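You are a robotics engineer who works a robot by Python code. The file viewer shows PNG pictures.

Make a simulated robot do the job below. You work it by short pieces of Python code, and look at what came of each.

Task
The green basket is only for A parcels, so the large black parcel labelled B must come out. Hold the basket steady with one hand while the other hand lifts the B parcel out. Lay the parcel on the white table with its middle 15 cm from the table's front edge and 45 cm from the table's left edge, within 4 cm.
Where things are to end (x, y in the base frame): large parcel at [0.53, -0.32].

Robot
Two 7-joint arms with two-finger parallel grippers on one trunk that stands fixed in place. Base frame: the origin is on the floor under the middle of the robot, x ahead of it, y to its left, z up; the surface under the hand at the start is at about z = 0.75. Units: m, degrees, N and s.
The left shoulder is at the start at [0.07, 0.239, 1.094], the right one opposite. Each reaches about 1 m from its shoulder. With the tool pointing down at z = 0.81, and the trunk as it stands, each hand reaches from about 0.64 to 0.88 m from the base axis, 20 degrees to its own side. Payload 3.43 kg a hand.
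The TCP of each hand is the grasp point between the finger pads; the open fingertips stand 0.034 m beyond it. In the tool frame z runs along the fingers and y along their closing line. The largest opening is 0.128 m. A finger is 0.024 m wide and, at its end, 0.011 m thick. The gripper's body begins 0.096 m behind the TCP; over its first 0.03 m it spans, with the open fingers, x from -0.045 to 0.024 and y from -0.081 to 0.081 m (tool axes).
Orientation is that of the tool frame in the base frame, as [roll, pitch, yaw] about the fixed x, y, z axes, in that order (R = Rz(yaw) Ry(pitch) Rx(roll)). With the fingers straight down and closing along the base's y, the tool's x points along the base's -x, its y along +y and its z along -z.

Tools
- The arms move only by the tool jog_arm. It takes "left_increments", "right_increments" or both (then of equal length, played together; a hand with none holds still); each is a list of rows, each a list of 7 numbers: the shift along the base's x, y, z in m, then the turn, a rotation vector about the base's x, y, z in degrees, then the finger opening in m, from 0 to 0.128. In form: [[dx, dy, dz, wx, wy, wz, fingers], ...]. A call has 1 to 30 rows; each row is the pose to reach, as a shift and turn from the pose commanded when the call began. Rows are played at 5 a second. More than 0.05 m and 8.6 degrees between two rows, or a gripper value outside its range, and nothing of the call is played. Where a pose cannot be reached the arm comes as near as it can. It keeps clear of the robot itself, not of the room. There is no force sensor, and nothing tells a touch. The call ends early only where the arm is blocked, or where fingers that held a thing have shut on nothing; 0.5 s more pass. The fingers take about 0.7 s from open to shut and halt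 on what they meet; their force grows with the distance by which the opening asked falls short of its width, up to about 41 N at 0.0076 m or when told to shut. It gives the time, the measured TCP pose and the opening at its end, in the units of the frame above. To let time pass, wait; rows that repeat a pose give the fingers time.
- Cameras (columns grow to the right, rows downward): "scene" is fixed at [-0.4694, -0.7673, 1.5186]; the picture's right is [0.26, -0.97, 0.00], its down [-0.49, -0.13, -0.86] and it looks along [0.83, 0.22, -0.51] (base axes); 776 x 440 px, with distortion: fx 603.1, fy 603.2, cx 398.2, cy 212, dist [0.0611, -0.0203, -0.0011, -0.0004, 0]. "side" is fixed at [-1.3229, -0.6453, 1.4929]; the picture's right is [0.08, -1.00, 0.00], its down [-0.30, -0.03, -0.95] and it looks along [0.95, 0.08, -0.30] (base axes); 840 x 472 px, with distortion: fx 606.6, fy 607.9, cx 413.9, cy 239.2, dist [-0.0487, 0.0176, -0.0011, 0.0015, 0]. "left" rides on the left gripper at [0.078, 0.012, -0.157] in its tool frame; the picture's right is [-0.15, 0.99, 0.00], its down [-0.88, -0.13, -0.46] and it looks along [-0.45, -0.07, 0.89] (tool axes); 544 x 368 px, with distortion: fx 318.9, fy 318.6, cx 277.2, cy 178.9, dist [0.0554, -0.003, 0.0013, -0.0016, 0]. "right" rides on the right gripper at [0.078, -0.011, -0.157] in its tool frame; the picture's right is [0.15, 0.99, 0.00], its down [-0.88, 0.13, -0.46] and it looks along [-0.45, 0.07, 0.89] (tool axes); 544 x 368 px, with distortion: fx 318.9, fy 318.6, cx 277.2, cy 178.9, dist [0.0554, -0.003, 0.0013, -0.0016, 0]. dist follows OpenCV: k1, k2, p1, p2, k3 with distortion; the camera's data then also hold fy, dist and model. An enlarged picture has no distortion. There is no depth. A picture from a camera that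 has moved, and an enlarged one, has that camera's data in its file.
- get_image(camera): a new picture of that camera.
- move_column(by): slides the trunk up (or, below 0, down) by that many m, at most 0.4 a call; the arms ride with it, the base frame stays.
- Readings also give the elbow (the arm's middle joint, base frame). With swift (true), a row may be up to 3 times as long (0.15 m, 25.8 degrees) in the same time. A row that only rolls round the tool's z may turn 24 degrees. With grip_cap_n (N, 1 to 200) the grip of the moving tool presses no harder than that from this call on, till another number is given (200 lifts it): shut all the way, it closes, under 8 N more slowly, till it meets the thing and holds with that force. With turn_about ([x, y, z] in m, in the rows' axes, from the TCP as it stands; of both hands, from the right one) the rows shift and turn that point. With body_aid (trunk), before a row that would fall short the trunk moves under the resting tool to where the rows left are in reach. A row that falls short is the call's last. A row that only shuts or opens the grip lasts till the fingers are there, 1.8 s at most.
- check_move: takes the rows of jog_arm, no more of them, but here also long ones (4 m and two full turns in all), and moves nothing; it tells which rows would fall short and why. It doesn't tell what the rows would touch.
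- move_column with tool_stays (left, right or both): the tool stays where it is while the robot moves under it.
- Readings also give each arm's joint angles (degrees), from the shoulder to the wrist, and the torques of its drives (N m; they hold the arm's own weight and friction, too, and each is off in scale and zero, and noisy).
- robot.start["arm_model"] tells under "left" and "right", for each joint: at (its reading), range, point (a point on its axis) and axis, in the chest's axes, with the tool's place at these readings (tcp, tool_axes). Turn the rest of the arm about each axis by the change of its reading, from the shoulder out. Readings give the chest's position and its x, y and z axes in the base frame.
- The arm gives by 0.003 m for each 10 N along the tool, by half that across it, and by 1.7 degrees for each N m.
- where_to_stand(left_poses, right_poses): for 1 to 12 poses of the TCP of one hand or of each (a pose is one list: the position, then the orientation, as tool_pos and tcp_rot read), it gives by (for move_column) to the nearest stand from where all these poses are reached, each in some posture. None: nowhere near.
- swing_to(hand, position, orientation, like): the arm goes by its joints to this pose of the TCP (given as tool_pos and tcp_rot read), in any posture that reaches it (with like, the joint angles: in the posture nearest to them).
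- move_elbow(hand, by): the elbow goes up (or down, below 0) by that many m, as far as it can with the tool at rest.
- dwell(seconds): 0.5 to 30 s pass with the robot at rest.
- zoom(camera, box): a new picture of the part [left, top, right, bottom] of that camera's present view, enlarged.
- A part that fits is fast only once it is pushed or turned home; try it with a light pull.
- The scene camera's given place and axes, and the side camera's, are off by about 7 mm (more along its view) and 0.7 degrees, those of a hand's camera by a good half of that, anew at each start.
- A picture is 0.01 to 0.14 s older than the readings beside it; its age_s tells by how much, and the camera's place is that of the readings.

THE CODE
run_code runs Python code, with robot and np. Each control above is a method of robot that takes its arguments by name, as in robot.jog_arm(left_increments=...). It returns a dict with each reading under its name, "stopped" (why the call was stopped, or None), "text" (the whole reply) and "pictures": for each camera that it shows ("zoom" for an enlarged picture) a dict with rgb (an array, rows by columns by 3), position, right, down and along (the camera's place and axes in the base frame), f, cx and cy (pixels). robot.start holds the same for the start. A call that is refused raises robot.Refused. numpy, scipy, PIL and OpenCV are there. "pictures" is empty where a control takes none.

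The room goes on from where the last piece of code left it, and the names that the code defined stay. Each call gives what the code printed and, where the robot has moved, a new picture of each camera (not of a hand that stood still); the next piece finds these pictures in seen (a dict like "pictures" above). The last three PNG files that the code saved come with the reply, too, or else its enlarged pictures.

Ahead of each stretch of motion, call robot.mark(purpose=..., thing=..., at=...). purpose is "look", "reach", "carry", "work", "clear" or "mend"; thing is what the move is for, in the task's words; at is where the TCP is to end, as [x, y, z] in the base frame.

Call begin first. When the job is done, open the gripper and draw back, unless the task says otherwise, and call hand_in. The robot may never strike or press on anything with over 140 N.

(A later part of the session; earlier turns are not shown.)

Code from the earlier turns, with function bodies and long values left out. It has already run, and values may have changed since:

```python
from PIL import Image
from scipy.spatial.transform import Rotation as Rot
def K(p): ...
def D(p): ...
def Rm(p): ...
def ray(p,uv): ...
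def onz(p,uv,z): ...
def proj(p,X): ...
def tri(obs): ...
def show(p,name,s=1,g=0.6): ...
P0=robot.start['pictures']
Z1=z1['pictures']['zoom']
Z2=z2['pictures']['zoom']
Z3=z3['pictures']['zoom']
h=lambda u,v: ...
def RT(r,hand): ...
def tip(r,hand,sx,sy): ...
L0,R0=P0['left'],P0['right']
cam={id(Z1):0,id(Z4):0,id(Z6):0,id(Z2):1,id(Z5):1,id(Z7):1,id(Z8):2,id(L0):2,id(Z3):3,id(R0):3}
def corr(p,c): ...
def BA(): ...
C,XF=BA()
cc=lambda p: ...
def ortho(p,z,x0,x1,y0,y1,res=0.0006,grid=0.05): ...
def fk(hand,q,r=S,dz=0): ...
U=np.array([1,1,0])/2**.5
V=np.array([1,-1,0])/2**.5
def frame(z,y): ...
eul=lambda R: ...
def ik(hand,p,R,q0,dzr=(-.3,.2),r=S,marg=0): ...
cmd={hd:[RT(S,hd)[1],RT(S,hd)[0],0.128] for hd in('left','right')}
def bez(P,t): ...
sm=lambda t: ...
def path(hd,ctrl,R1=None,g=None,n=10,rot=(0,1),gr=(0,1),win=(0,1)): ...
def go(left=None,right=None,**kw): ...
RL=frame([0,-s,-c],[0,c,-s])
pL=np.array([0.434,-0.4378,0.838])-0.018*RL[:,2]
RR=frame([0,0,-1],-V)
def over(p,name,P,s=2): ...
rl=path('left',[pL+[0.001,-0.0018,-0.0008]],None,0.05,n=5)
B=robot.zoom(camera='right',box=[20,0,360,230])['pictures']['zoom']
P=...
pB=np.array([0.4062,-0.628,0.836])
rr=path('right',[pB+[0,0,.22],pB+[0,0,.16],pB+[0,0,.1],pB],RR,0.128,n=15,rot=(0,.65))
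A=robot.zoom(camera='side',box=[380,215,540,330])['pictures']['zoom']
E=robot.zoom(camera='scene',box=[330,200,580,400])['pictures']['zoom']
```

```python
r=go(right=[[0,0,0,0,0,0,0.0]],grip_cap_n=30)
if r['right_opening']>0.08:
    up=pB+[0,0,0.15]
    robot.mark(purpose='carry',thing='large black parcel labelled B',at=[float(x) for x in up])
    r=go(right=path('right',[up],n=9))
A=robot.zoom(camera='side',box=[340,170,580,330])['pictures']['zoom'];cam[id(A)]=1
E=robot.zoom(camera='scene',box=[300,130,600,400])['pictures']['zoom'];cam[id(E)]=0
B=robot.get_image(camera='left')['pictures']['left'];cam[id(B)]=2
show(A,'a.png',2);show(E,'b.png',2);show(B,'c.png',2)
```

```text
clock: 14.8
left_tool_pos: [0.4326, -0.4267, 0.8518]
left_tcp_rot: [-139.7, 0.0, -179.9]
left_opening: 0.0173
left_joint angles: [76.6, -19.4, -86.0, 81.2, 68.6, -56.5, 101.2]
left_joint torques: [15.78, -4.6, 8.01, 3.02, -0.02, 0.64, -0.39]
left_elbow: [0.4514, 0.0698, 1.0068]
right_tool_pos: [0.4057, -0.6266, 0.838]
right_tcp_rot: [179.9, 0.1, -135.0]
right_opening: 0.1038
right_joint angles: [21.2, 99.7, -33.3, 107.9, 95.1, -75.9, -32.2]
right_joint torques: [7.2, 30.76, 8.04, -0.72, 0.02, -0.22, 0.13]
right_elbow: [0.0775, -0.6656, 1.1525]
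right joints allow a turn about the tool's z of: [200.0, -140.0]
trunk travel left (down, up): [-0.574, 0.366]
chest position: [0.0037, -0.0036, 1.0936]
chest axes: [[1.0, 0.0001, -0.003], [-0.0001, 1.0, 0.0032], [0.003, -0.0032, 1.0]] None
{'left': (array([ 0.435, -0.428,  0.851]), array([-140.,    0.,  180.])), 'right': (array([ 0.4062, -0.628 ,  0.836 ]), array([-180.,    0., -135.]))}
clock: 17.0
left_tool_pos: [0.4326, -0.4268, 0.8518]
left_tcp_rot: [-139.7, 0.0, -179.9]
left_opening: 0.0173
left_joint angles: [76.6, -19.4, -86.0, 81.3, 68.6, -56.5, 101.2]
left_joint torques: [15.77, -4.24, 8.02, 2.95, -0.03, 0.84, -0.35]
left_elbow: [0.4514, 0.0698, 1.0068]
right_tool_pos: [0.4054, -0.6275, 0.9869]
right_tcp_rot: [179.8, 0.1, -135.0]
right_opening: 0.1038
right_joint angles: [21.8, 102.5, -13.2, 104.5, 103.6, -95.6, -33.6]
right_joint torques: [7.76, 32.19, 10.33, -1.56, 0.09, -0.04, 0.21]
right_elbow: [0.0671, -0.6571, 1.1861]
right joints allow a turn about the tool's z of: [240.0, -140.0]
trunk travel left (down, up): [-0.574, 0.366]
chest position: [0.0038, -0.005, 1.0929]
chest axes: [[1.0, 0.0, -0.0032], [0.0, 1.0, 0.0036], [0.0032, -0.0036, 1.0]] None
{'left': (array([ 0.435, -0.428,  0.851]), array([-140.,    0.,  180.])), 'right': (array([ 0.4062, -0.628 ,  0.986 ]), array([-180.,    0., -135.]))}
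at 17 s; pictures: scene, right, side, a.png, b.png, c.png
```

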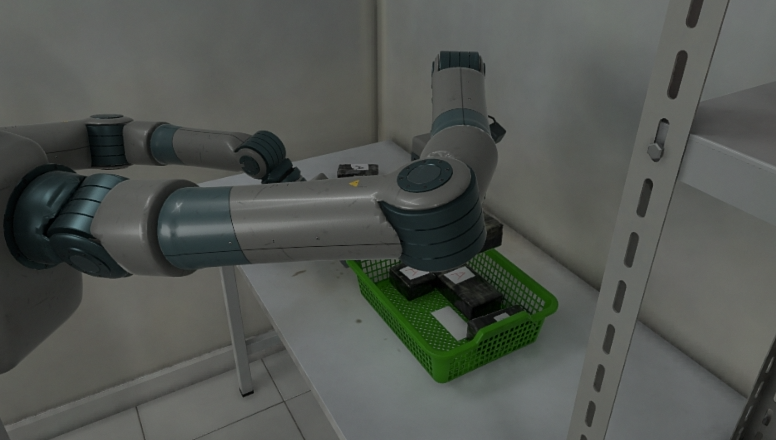

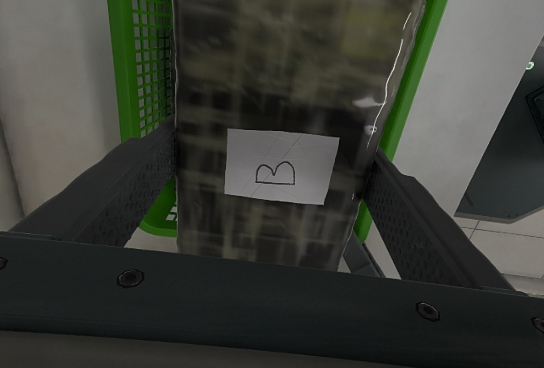

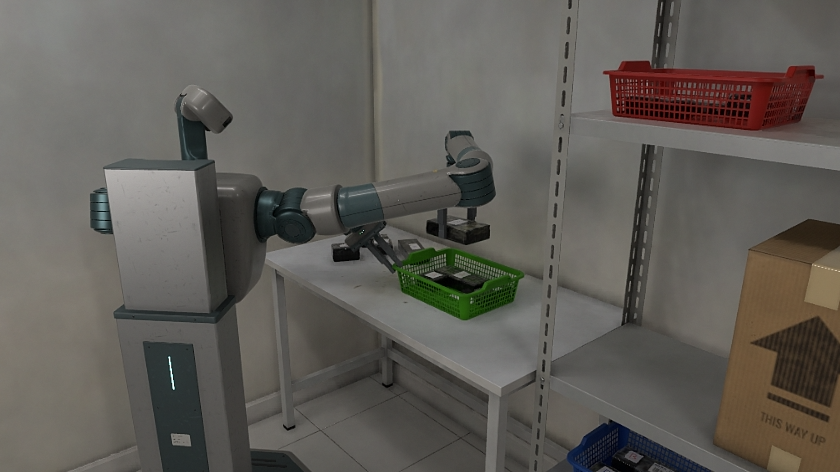

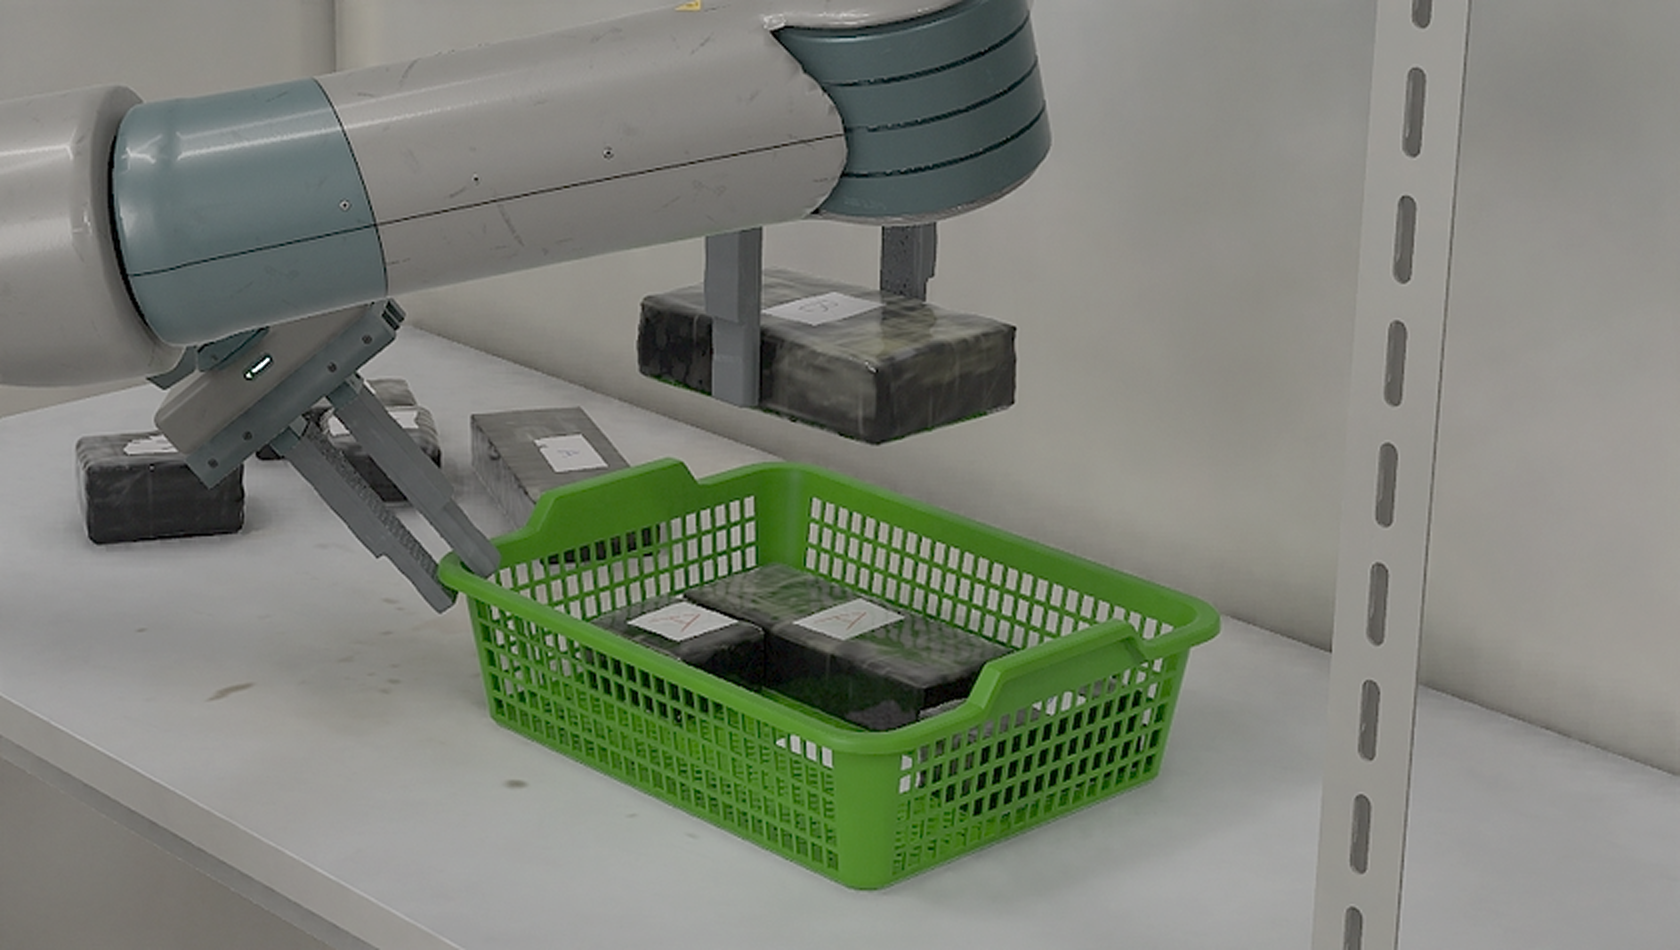

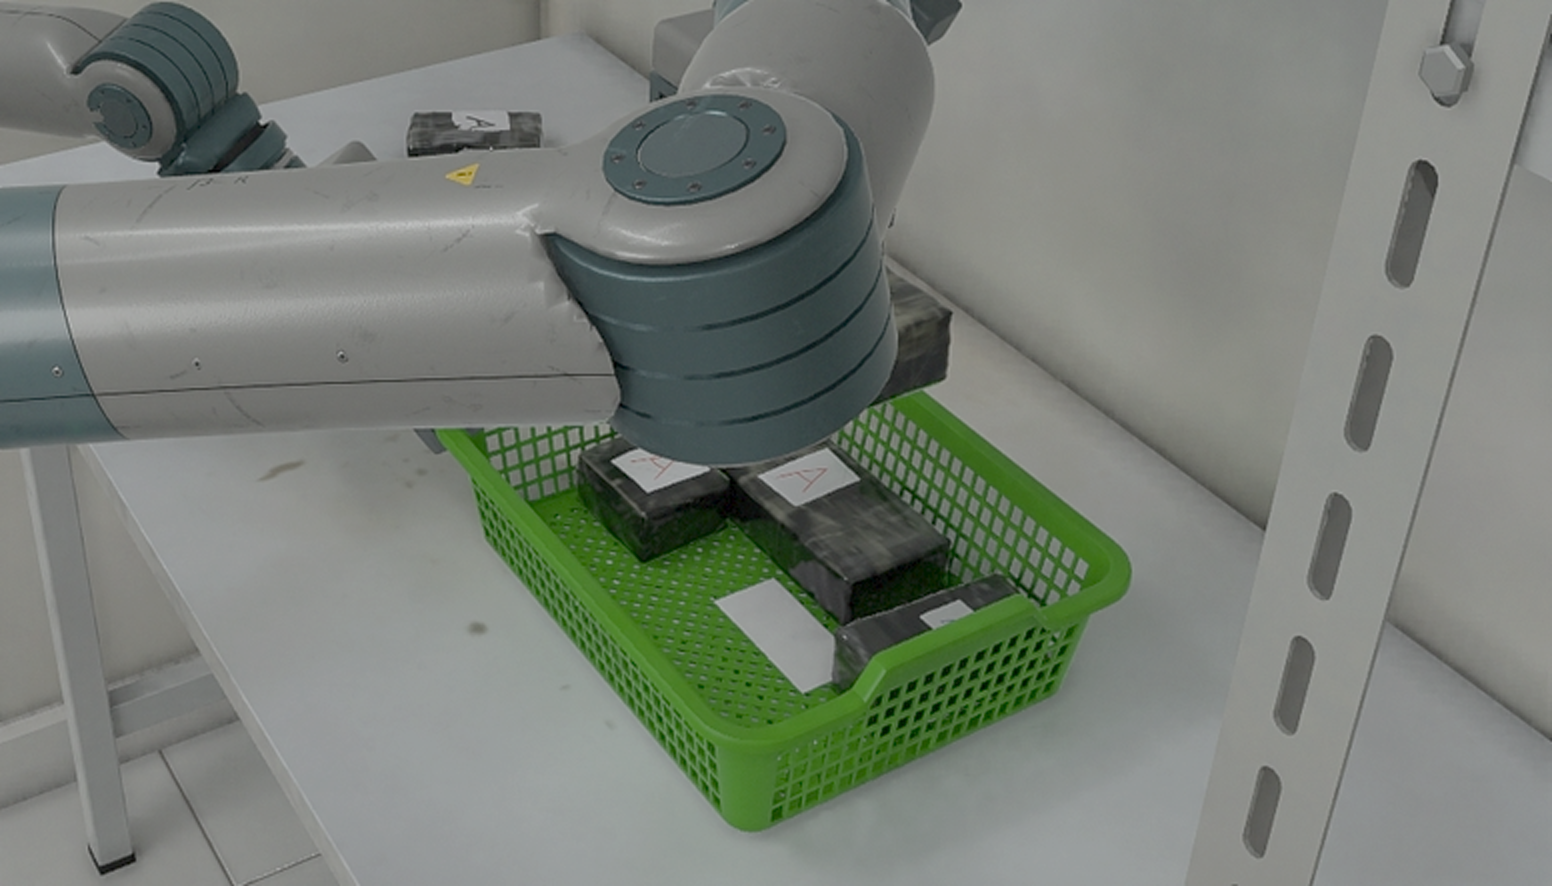

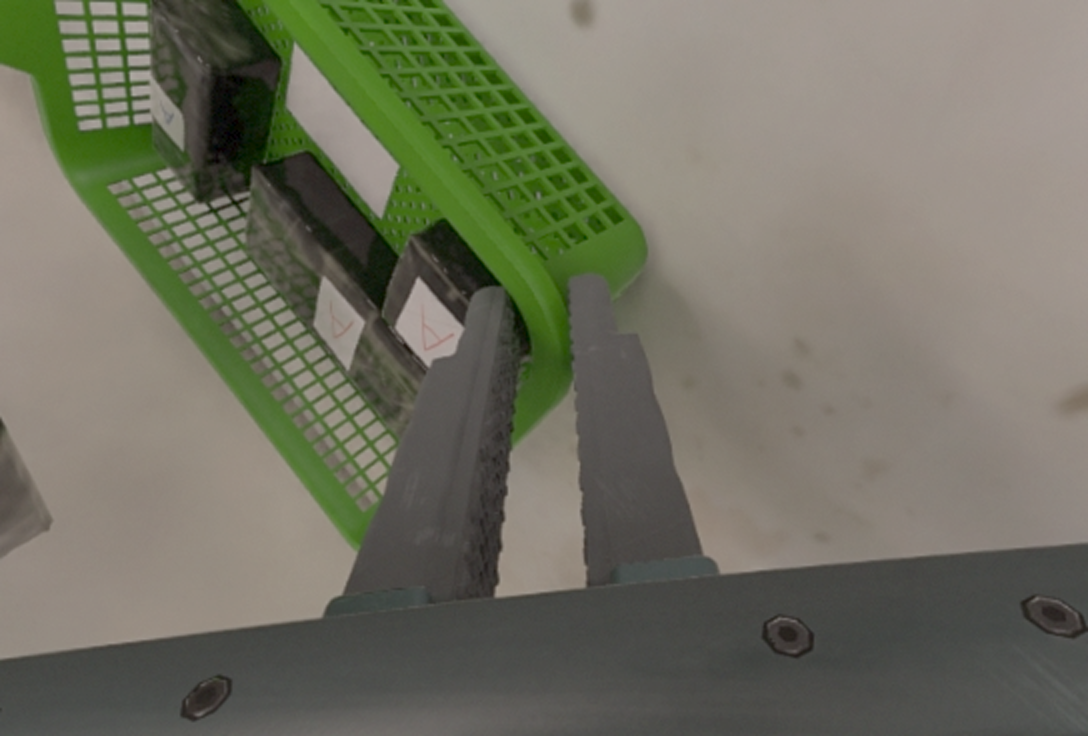

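```python
def onplane(p,uv,n,d):
    o,dd=ray(p,uv);return o+dd*(d-o@n)/(dd@n)
t=np.array(r['right_tool_pos'])
for uv in [(640,372),(700,392),(780,415),(878,444),(875,347),(641,300)]:
    X=onplane(cc(A),h(*uv),V,t@V-0.052);print(uv,round((X-t)@U,4),round(X[2]-t[2],4))
X=onplane(cc(A),h(745,405),V,t@V-0.063);print('tip',(X-t)@U,X[2]-t[2])
for uv in [(1014,403),(1015,326)]:
    X=onplane(cc(A),h(*uv),V,t@V+0.052);print(uv,round((X-t)@U,4),round(X[2]-t[2],4))
print('left wall u',[onz(cc(P0['scene']),h(*uv),0)@U for uv in [(272,813),(522,720)]])
pLe=np.array([0.47,-0.10,0.98])
x,e=ik('left',pLe,RL,r['left_joint angles'],(0,0));print(x,e,fk('left',x[:7])[0][3],fk('left',x[:7])[0]@U)
p0=cmd['left'][0]
rl=path('left',[p0-0.10*RL[:,2],p0-0.16*RL[:,2],pLe],None,0.05,n=13,gr=(-1,0))
print(np.array(rl));print(robot.check_move(left_increments=rl)['text'])
```

```text
(640, 372) 0.0796 -0.0383
(700, 392) 0.0343 -0.038
(780, 415) -0.0235 -0.0357
(878, 444) -0.0907 -0.0335
(875, 347) -0.087 0.0135
(641, 300) 0.0792 -0.0002
tip -0.010309971277570096 -0.0315606990841113
(1014, 403) -0.0808 -0.037
(1015, 326) -0.0795 0.0022
left wall u [np.float64(0.6773568566030214), np.float64(0.6718177266022406)]
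[ 84.448   22.7158 -72.1879 119.9722  88.5452 -66.4017  97.265    0.001 ] 0.00029466531423392523 [0.4766 0.3762 1.0654] [0.1652 0.2191 0.3376 0.603  0.542  0.3689 0.3439 0.2616]
[[0.     0.004  0.0048 0.     0.     0.     0.05  ]
 [0.     0.0152 0.018  0.     0.     0.     0.05  ]
 [0.0002 0.0329 0.0377 0.     0.     0.     0.05  ]
 [0.001  0.0572 0.0609 0.     0.     0.     0.05  ]
 [0.003  0.0887 0.083  0.     0.     0.     0.05  ]
 [0.0067 0.1263 0.1003 0.     0.     0.     0.05  ]
 [0.0116 0.167  0.1121 0.     0.     0.     0.05  ]
 [0.0171 0.2076 0.1196 0.     0.     0.     0.05  ]
 [0.0225 0.2455 0.1242 0.     0.     0.     0.05  ]
 [0.0274 0.2786 0.1268 0.     0.     0.     0.05  ]
 [0.0314 0.3047 0.1282 0.     0.     0.     0.05  ]
 [0.034  0.3219 0.1288 0.     0.     0.     0.05  ]
 [0.035  0.328  0.129  0.     0.     0.     0.05  ]]
every row is in reach
at 17 s; pictures: scene, side
```

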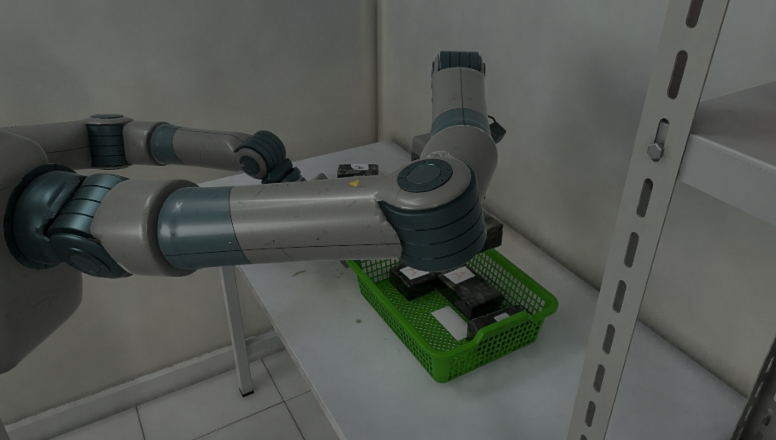

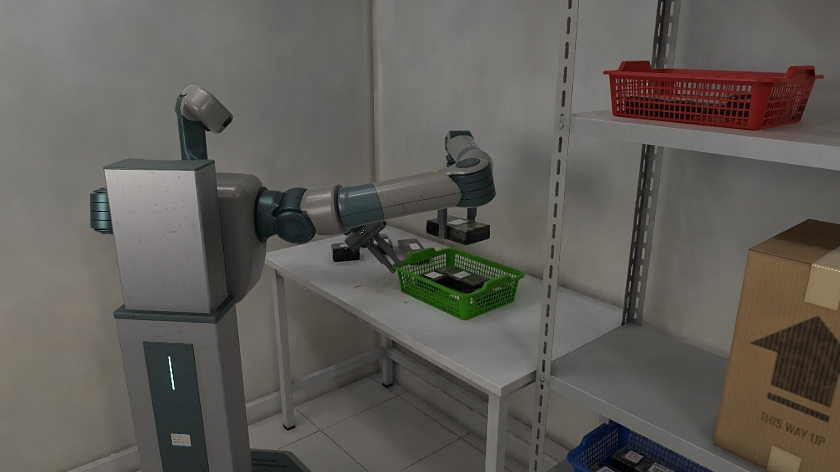

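```python
o1,d1=ray(cc(E),h(542,15));o2,d2=ray(cc(A),h(335,30))
k=np.linalg.solve(np.stack([d1[:2],-d2[:2]],1),(o2-o1)[:2]);Xc=o1+k[0]*d1;print('room corner u,v',Xc@U,Xc@V)
Rv=frame([0,0,-1],[0,1,0]);pLe=np.array([0.46,-0.09,0.96])
rl=[[0,0,0,0,0,0,0.05]]+path('left',[p0-0.10*RL[:,2],p0-0.14*RL[:,2],pLe],Rv,0.05,n=14,rot=(.15,1),gr=(-1,0))
q=r['left_joint angles']
for row in rl:
    x,e=ik('left',p0+row[:3],Rot.from_rotvec(row[3:6],degrees=True).as_matrix()@RL,q,(0,0));q=x[:7];print((p0+row[:3]).round(3),q.round(0),round(e,1),(fk('left',q)[0][3]@U).round(3))
print(robot.check_move(left_increments=rl)['text'])
```

```text
room corner u,v 0.6920957899357335 1.0575986649215565
[ 0.435 -0.428  0.851] [ 76. -20. -86.  79.  70. -56. 100.] 0.0 0.361
[ 0.435 -0.425  0.855] [ 77. -20. -86.  80.  70. -57. 100.] 0.0 0.365
[ 0.435 -0.415  0.867] [ 78. -18. -85.  82.  70. -58. 101.] 0.0 0.375
[ 0.435 -0.399  0.884] [ 79. -17. -84.  85.  71. -60. 102.] 0.0 0.389
[ 0.436 -0.377  0.905] [ 82. -15. -82.  88.  74. -63. 103.] 0.0 0.403
[ 0.437 -0.349  0.924] [ 85. -13. -81.  91.  77. -67. 104.] 0.0 0.42
[ 0.439 -0.314  0.939] [ 87. -10. -80.  94.  81. -72. 104.] 0.0 0.439
[ 0.442 -0.275  0.948] [ 90.  -7. -80.  97.  85. -76. 104.] 0.0 0.457
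[ 0.446 -0.236  0.953] [ 92.  -4. -79.  99.  89. -80. 104.] 0.0 0.474
[ 0.449 -0.198  0.957] [ 94.  -2. -80. 101.  92. -84. 104.] 0.0 0.488
[ 0.453 -0.164  0.958] [ 95.   0. -80. 103.  95. -88. 103.] 0.0 0.5
[ 0.456 -0.134  0.959] [ 96.   2. -81. 104.  97. -91. 102.] 0.0 0.51
[ 0.458 -0.111  0.96 ] [ 97.   4. -82. 105.  98. -93. 102.] 0.0 0.517
[ 0.459 -0.095  0.96 ] [ 98.   5. -82. 105.  99. -95. 102.] 0.0 0.521
[ 0.46 -0.09  0.96] [ 98.   5. -83. 106. 100. -96. 102.] 0.0 0.523
every row is in reach
at 17 s; pictures: scene, side
```

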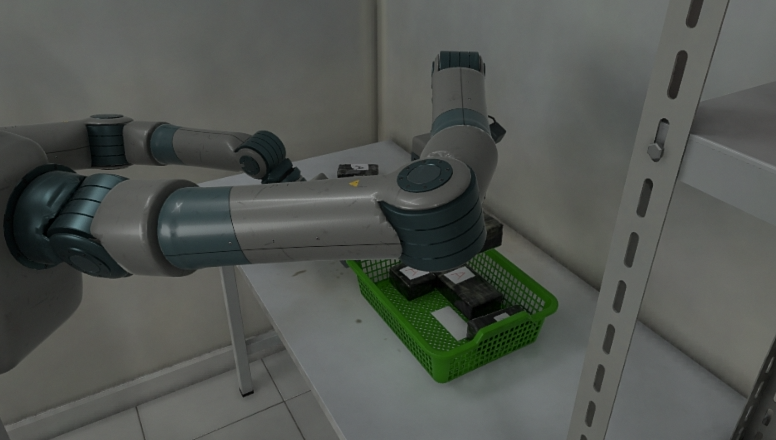

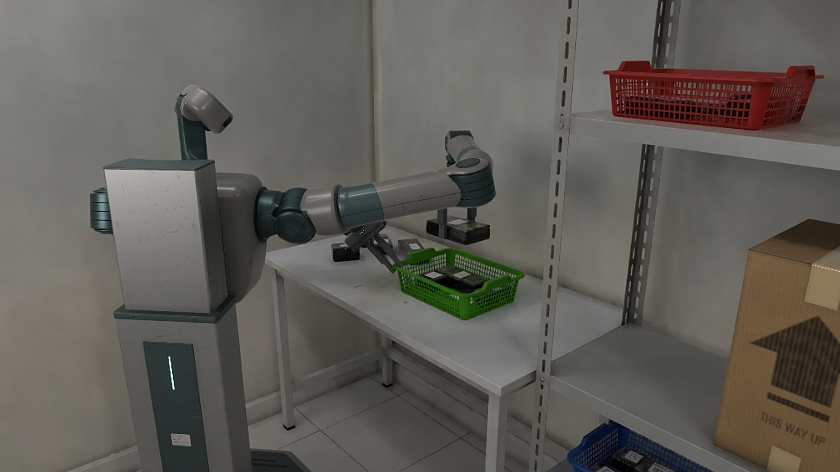

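```python
for i,row in enumerate(rl): row[6]=float(0.05+0.05*sm((i-2)/6))
robot.mark(purpose='clear',thing='green basket',at=[float(x) for x in pLe])
r=go(left=rl)
pT=np.array([0.5305,-0.32,0.788]);RT_=Rot.from_rotvec(1.4*V,degrees=True).as_matrix()@RR
top=pT+[0,0,0.2]
rr=path('right',[top,top,top+[0,0,-.03],pT+[0,0,.1],pT],RT_,None,n=22,rot=(0,.7))
for row in rr:
    p=cmd['right'][0]+row[:3];print(p.round(3),'tail u %.3f bottom %.3f'%(p@U-.087,p[2]-.038))
print(robot.check_move(right_increments=rr)['text'])
```

```text
clock: 20.7
left_tool_pos: [0.4595, -0.0893, 0.962]
left_tcp_rot: [-179.8, 0.0, 179.8]
left_opening: 0.0996
left_joint angles: [98.4, 5.6, -82.3, 106.7, 100.2, -95.3, 102.0]
left_joint torques: [17.39, 0.04, 8.25, -1.22, 0.2, -0.05, -0.18]
left_elbow: [0.4932, 0.2498, 1.1611]
right_tool_pos: [0.4057, -0.6275, 0.9872]
right_tcp_rot: [-179.9, -0.1, -135.0]
right_opening: 0.1038
right_joint angles: [21.8, 102.6, -13.1, 104.5, 103.3, -95.6, -33.5]
right_joint torques: [7.96, 32.0, 9.93, -1.53, -0.01, 0.1, 0.17]
right_elbow: [0.0671, -0.6571, 1.1861]
left joints allow a turn about the tool's z of: [270.0, -70.0]
trunk travel left (down, up): [-0.574, 0.366]
chest position: [0.0043, -0.0035, 1.0936]
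chest axes: [[1.0, 0.0, -0.0033], [0.0, 1.0, 0.0027], [0.0033, -0.0027, 1.0]] None
{'left': (array([ 0.46, -0.09,  0.96]), array([-180.,    0., -180.])), 'right': (array([ 0.4062, -0.628 ,  0.986 ]), array([-180.,    0., -135.]))}
[ 0.407 -0.625  0.986] tail u -0.241 bottom 0.948
[ 0.411 -0.617  0.986] tail u -0.233 bottom 0.948
[ 0.416 -0.604  0.986] tail u -0.221 bottom 0.948
[ 0.423 -0.588  0.986] tail u -0.204 bottom 0.948
[ 0.431 -0.567  0.986] tail u -0.183 bottom 0.948
[ 0.44  -0.543  0.986] tail u -0.160 bottom 0.948
[ 0.451 -0.517  0.987] tail u -0.134 bottom 0.949
[ 0.462 -0.489  0.986] tail u -0.106 bottom 0.948
[ 0.474 -0.459  0.986] tail u -0.076 bottom 0.948
[ 0.487 -0.428  0.985] tail u -0.045 bottom 0.947
[ 0.5   -0.396  0.984] tail u -0.014 bottom 0.946
[ 0.512 -0.365  0.979] tail u 0.017 bottom 0.941
[ 0.524 -0.337  0.966] tail u 0.045 bottom 0.928
[ 0.529 -0.323  0.938] tail u 0.058 bottom 0.900
[ 0.53  -0.321  0.908] tail u 0.061 bottom 0.870
[ 0.53  -0.32   0.879] tail u 0.062 bottom 0.841
[ 0.53  -0.32   0.854] tail u 0.062 bottom 0.816
[ 0.53  -0.32   0.832] tail u 0.062 bottom 0.794
[ 0.53  -0.32   0.813] tail u 0.062 bottom 0.775
[ 0.53 -0.32  0.8 ] tail u 0.062 bottom 0.762
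[ 0.53  -0.32   0.791] tail u 0.062 bottom 0.753
[ 0.53  -0.32   0.788] tail u 0.062 bottom 0.750
every row is in reach
at 21 s; pictures: scene, left, side
```

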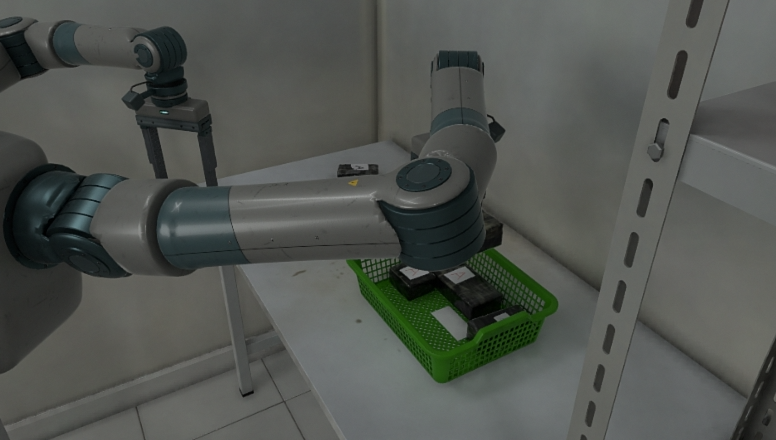

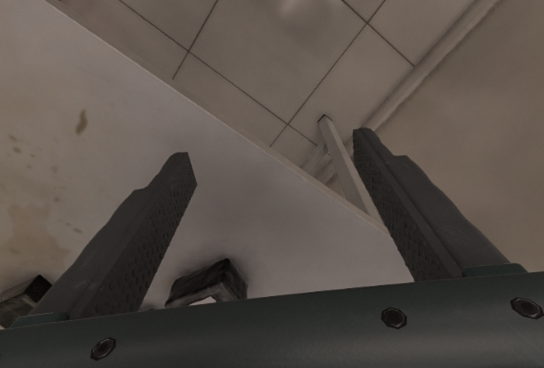

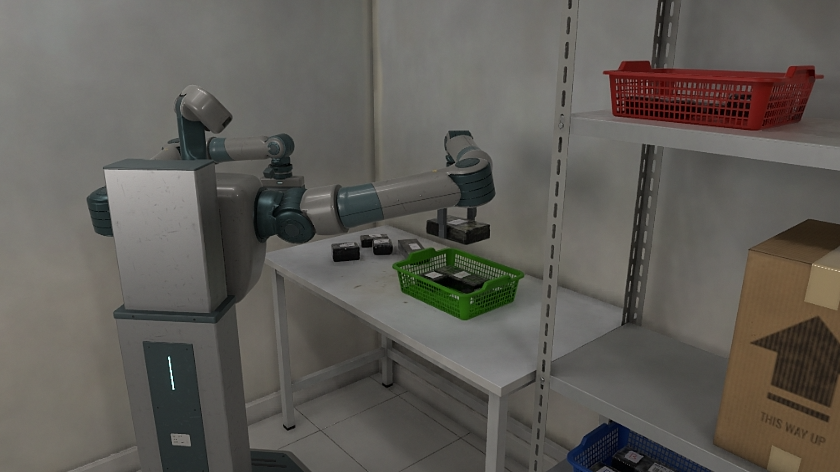

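```python
pT=np.array([0.5305,-0.32,0.7885]);top=pT+[0,0,0.19]
rr=path('right',[top,top+[0,0,-.02],pT+[0,0,.1],pT],RT_,None,n=21,rot=(0,.7))
print([( round(float((cmd['right'][0]+w[:3])@U-.087),3),round(float(cmd['right'][0][2]+w[2]-.038),3)) for w in rr[9:15]])
assert all(cmd['right'][0][2]+w[2]-.038>0.885 or (cmd['right'][0]+w[:3])@U-.087>0.04 for w in rr)
robot.mark(purpose='carry',thing='large black parcel labelled B',at=[float(x) for x in pT])
r=go(right=rr)
A=robot.zoom(camera='side',box=[320,225,440,305])['pictures']['zoom'];cam[id(A)]=1
E=robot.zoom(camera='scene',box=[250,170,450,310])['pictures']['zoom'];cam[id(E)]=0
B=robot.get_image(camera='left')['pictures']['left'];cam[id(B)]=2
t=np.array(r['right_tool_pos']);P=[np.r_[t[:2],.752]+a*.083*U+b*.052*V for a in(1,0,-1) for b in (1,-1)]
over(A,'a.png',P);over(E,'b.png',P);over(B,'c.png',P)
```

```text
[(-0.042, 0.935), (-0.011, 0.929), (0.018, 0.918), (0.042, 0.9), (0.056, 0.873), (0.06, 0.844)]
clock: 25.2
left_tool_pos: [0.4594, -0.0897, 0.9621]
left_tcp_rot: [-179.8, 0.0, 179.8]
left_opening: 0.0996
left_joint angles: [98.5, 5.3, -82.4, 106.7, 100.3, -95.3, 102.2]
left_joint torques: [17.26, 0.43, 8.33, -1.19, 0.1, 0.11, -0.2]
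left_elbow: [0.4969, 0.2493, 1.1628]
right_tool_pos: [0.5272, -0.3202, 0.7896]
right_tcp_rot: [179.9, 1.7, -135.1]
right_opening: 0.1038
right_joint angles: [-55.9, 137.3, 28.4, 117.1, 98.3, -45.7, 12.8]
right_joint torques: [18.27, 10.88, 6.5, -1.42, 0.0, -0.13, 0.22]
right_elbow: [0.3559, -0.5162, 1.2545]
right joints allow a turn about the tool's z of: [160.0, -180.0]
trunk travel left (down, up): [-0.574, 0.366]
chest position: [0.0061, -0.002, 1.0935]
chest axes: [[1.0, 0.0, -0.0043], [0.0, 1.0, 0.0017], [0.0043, -0.0017, 1.0]] None
{'left': (array([ 0.46, -0.09,  0.96]), array([-180.,    0., -180.])), 'right': (array([ 0.5305, -0.32  ,  0.7885]), array([-180. ,    1.4, -135. ]))}
at 25 s; pictures: scene, right, side, a.png, b.png, c.png
```

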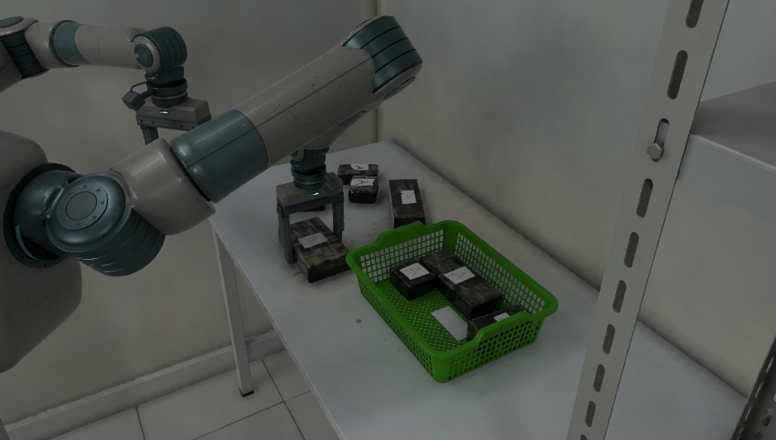

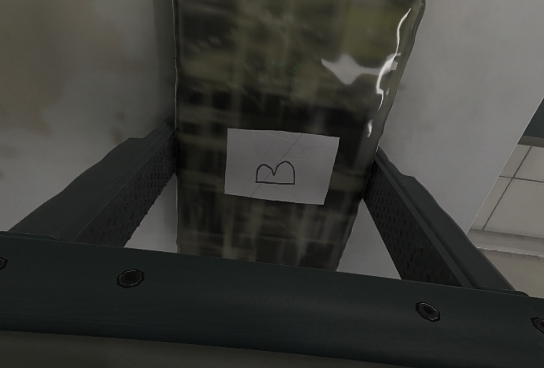

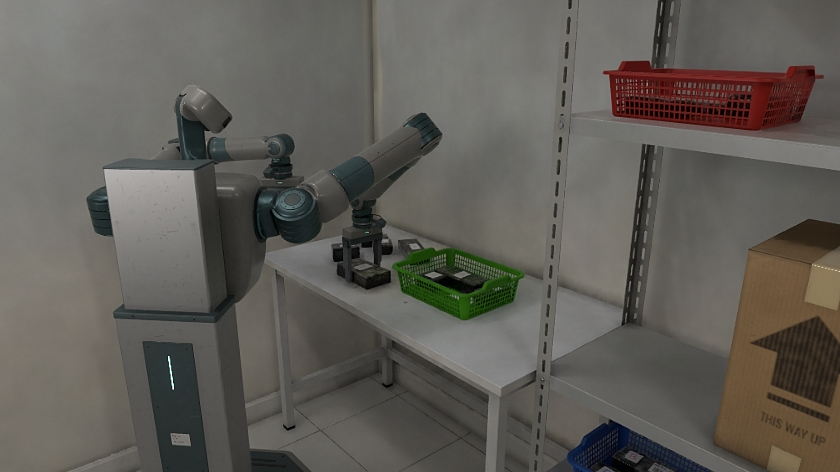

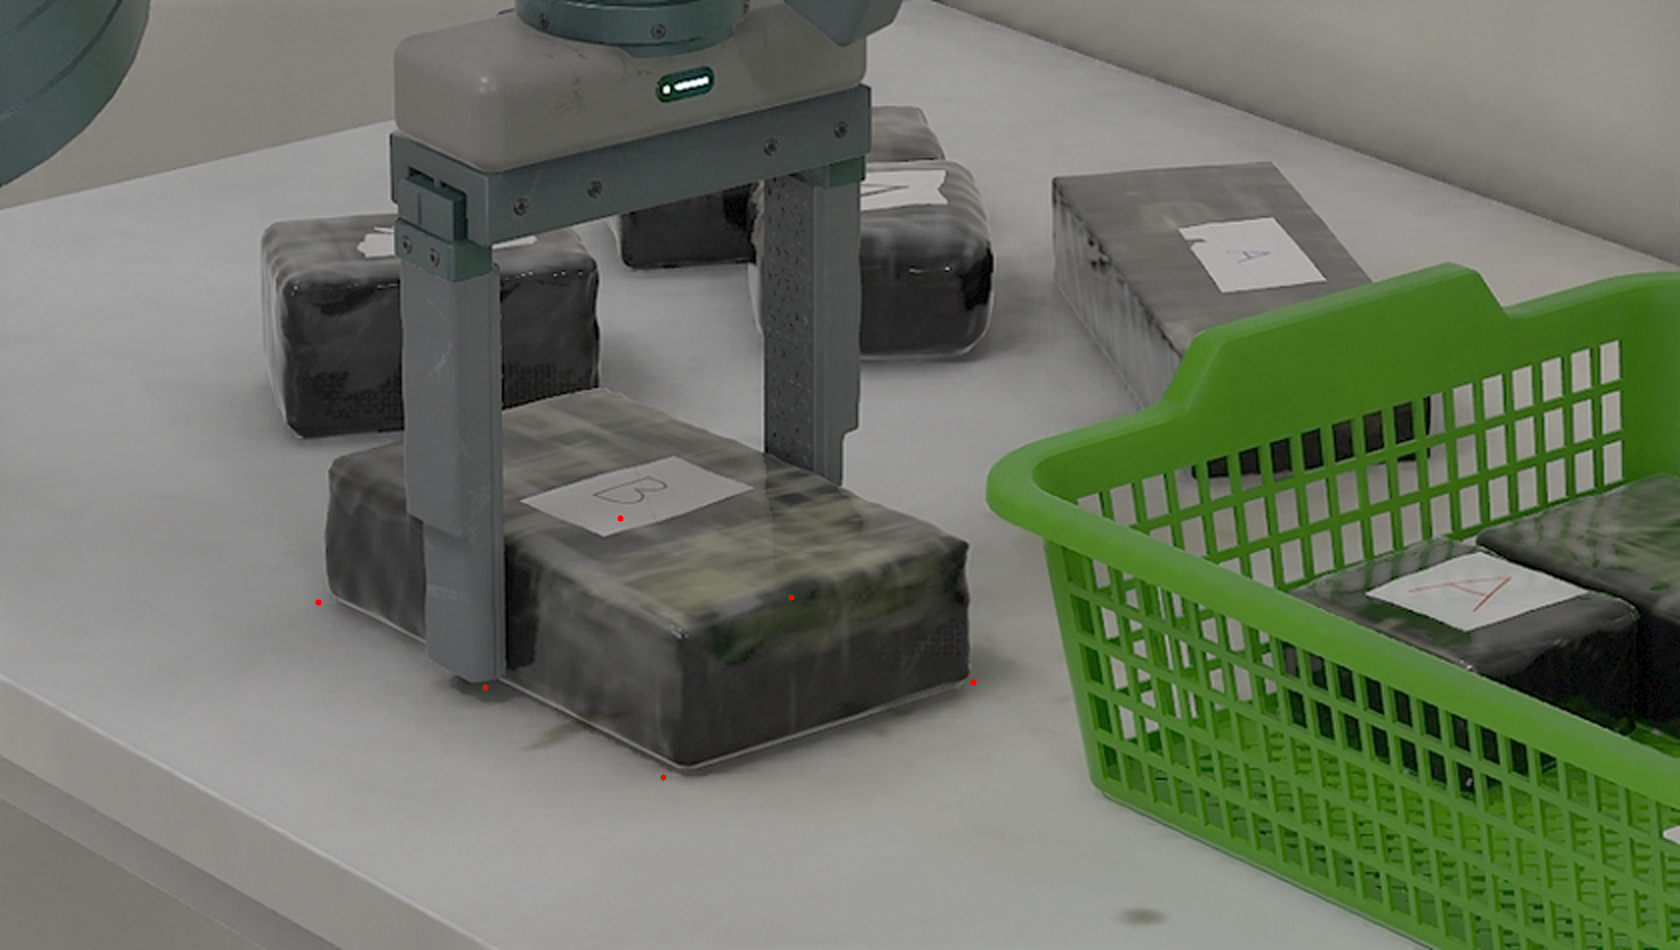

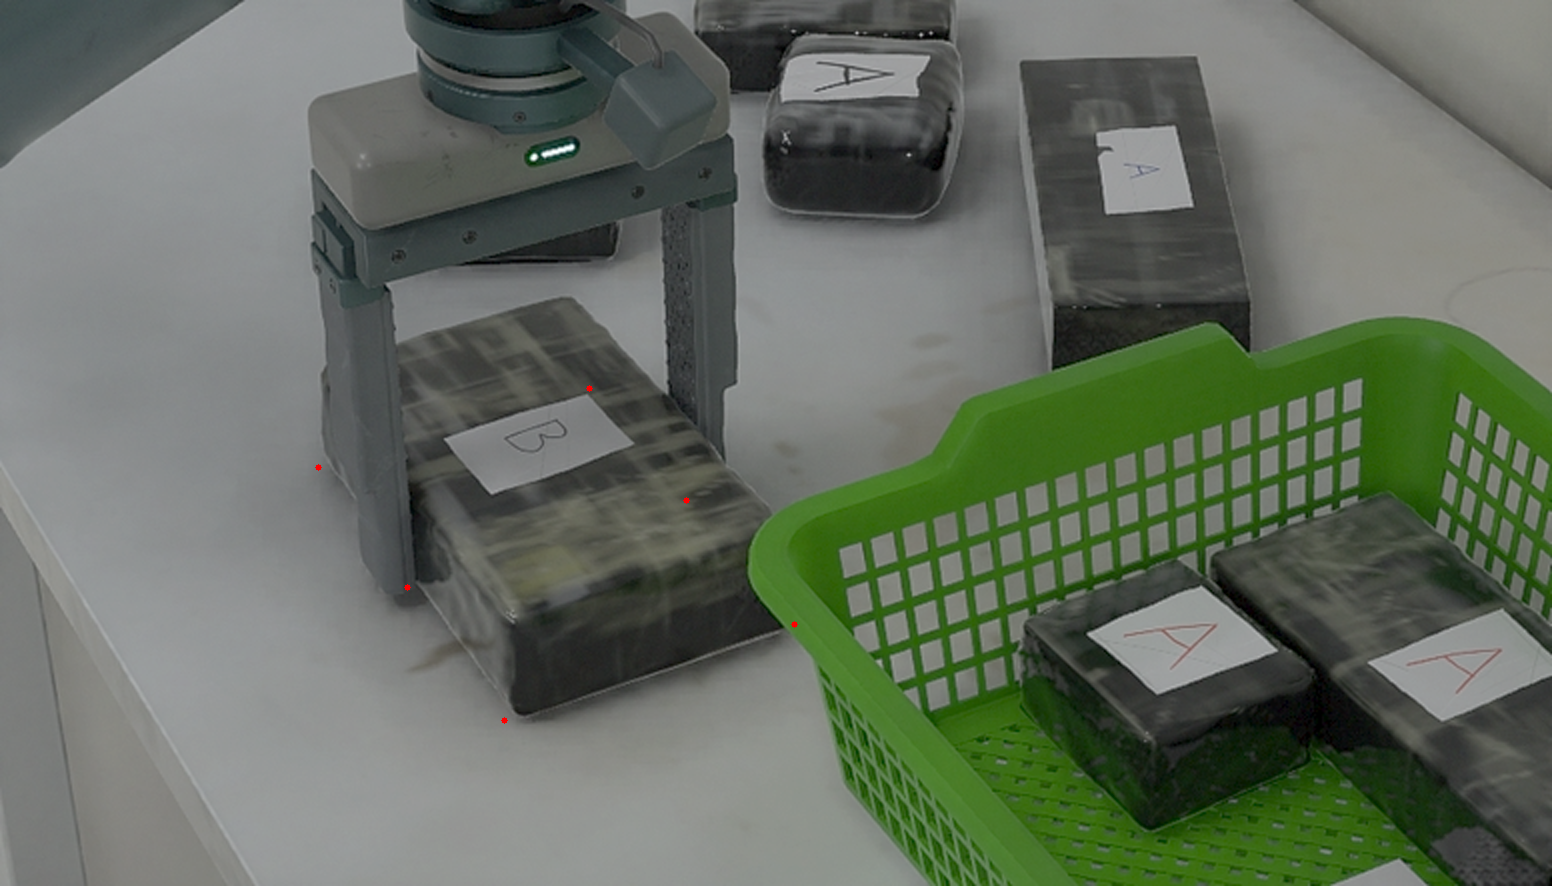

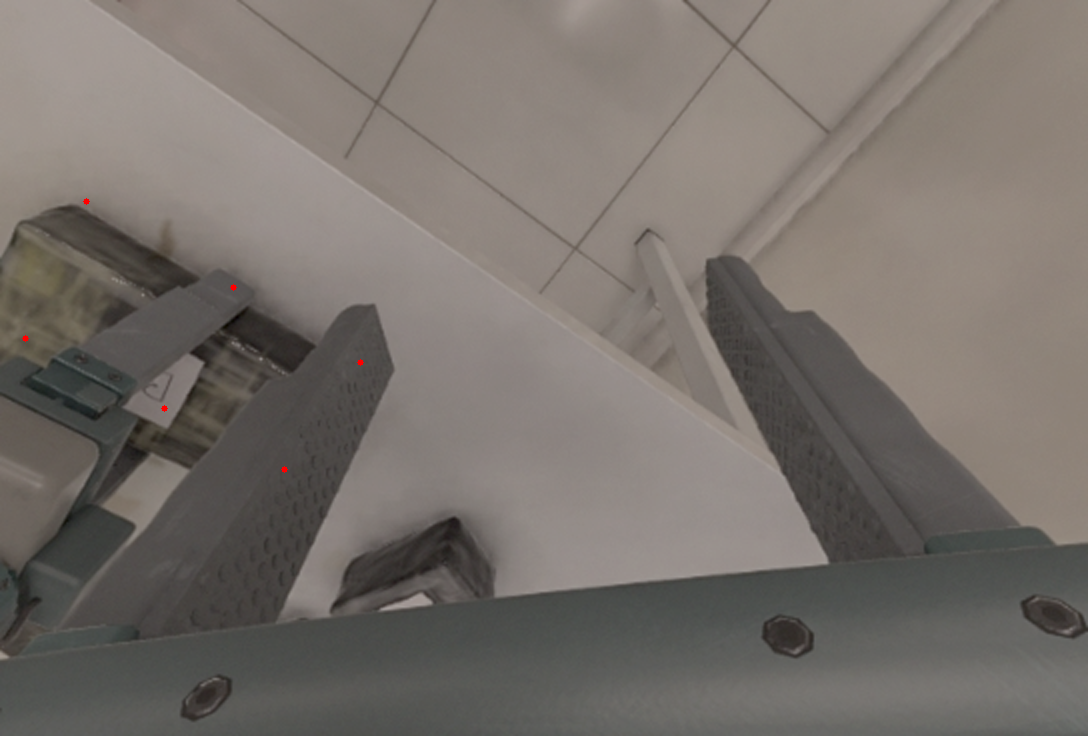

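```python
end=cmd['right'][0]+[0,-0.02,0.17]
robot.mark(purpose='clear',thing='large black parcel labelled B',at=[float(x) for x in end])
rr=[[0,0,0,0,0,0,0.128]]+path('right',[cmd['right'][0]+[0,0,.1],cmd['right'][0]+[0,0,.13],end],None,0.128,n=8,gr=(-1,0))
r=go(right=rr)
A=robot.zoom(camera='side',box=[320,225,440,305])['pictures']['zoom'];cam[id(A)]=1
E=robot.zoom(camera='scene',box=[200,150,570,400])['pictures']['zoom'];cam[id(E)]=0
B=robot.get_image(camera='right')['pictures']['right'];cam[id(B)]=3
over(A,'a.png',[[.53,-.32,.797]]);over(E,'b.png',[XF[k] for k in ('hole_far','hole_near','ll1','ll2')]+[[.53,-.32,.797]])
Image.fromarray(ortho(cc(B),0.795,0.35,0.7,-0.5,-0.15,0.0005)).save('c.png')
print('front edge v',[onz(cc(L0),h(*uv),.752)@V for uv in [(464,0),(755,248)]],'left edge u',[onz(cc(L0),h(*uv),.752)@U for uv in [(772,355),(530,593)]])
```

```text
clock: 27.7
left_tool_pos: [0.4594, -0.0897, 0.962]
left_tcp_rot: [-179.8, 0.0, 179.8]
left_opening: 0.0996
left_joint angles: [98.5, 5.4, -82.4, 106.6, 100.2, -95.3, 102.1]
left_joint torques: [17.36, 0.92, 8.19, -1.07, 0.09, 0.07, -0.2]
left_elbow: [0.4969, 0.2493, 1.1628]
right_tool_pos: [0.5289, -0.3406, 0.9584]
right_tcp_rot: [-179.8, 1.7, -134.9]
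right_opening: 0.1277
right_joint angles: [-37.0, 132.9, 32.4, 115.1, 116.2, -64.3, -0.3]
right_joint torques: [16.03, 14.18, 7.01, -3.09, 0.04, -0.04, 0.2]
right_elbow: [0.2755, -0.5424, 1.3244]
right joints allow a turn about the tool's z of: [180.0, -180.0]
trunk travel left (down, up): [-0.574, 0.366]
chest position: [0.0057, -0.002, 1.0935]
chest axes: [[1.0, 0.0, -0.0039], [0.0, 1.0, 0.0017], [0.0039, -0.0017, 1.0]] None
{'left': (array([ 0.46, -0.09,  0.96]), array([-180.,    0., -180.])), 'right': (array([ 0.5305, -0.34  ,  0.9585]), array([-180. ,    1.4, -135. ]))}
front edge v [np.float64(0.4490055981697406), np.float64(0.4533510640427936)] left edge u [np.float64(0.5969387323210111), np.float64(0.5955599277965166)]
at 28 s; pictures: scene, right, side, a.png, b.png, c.png
```

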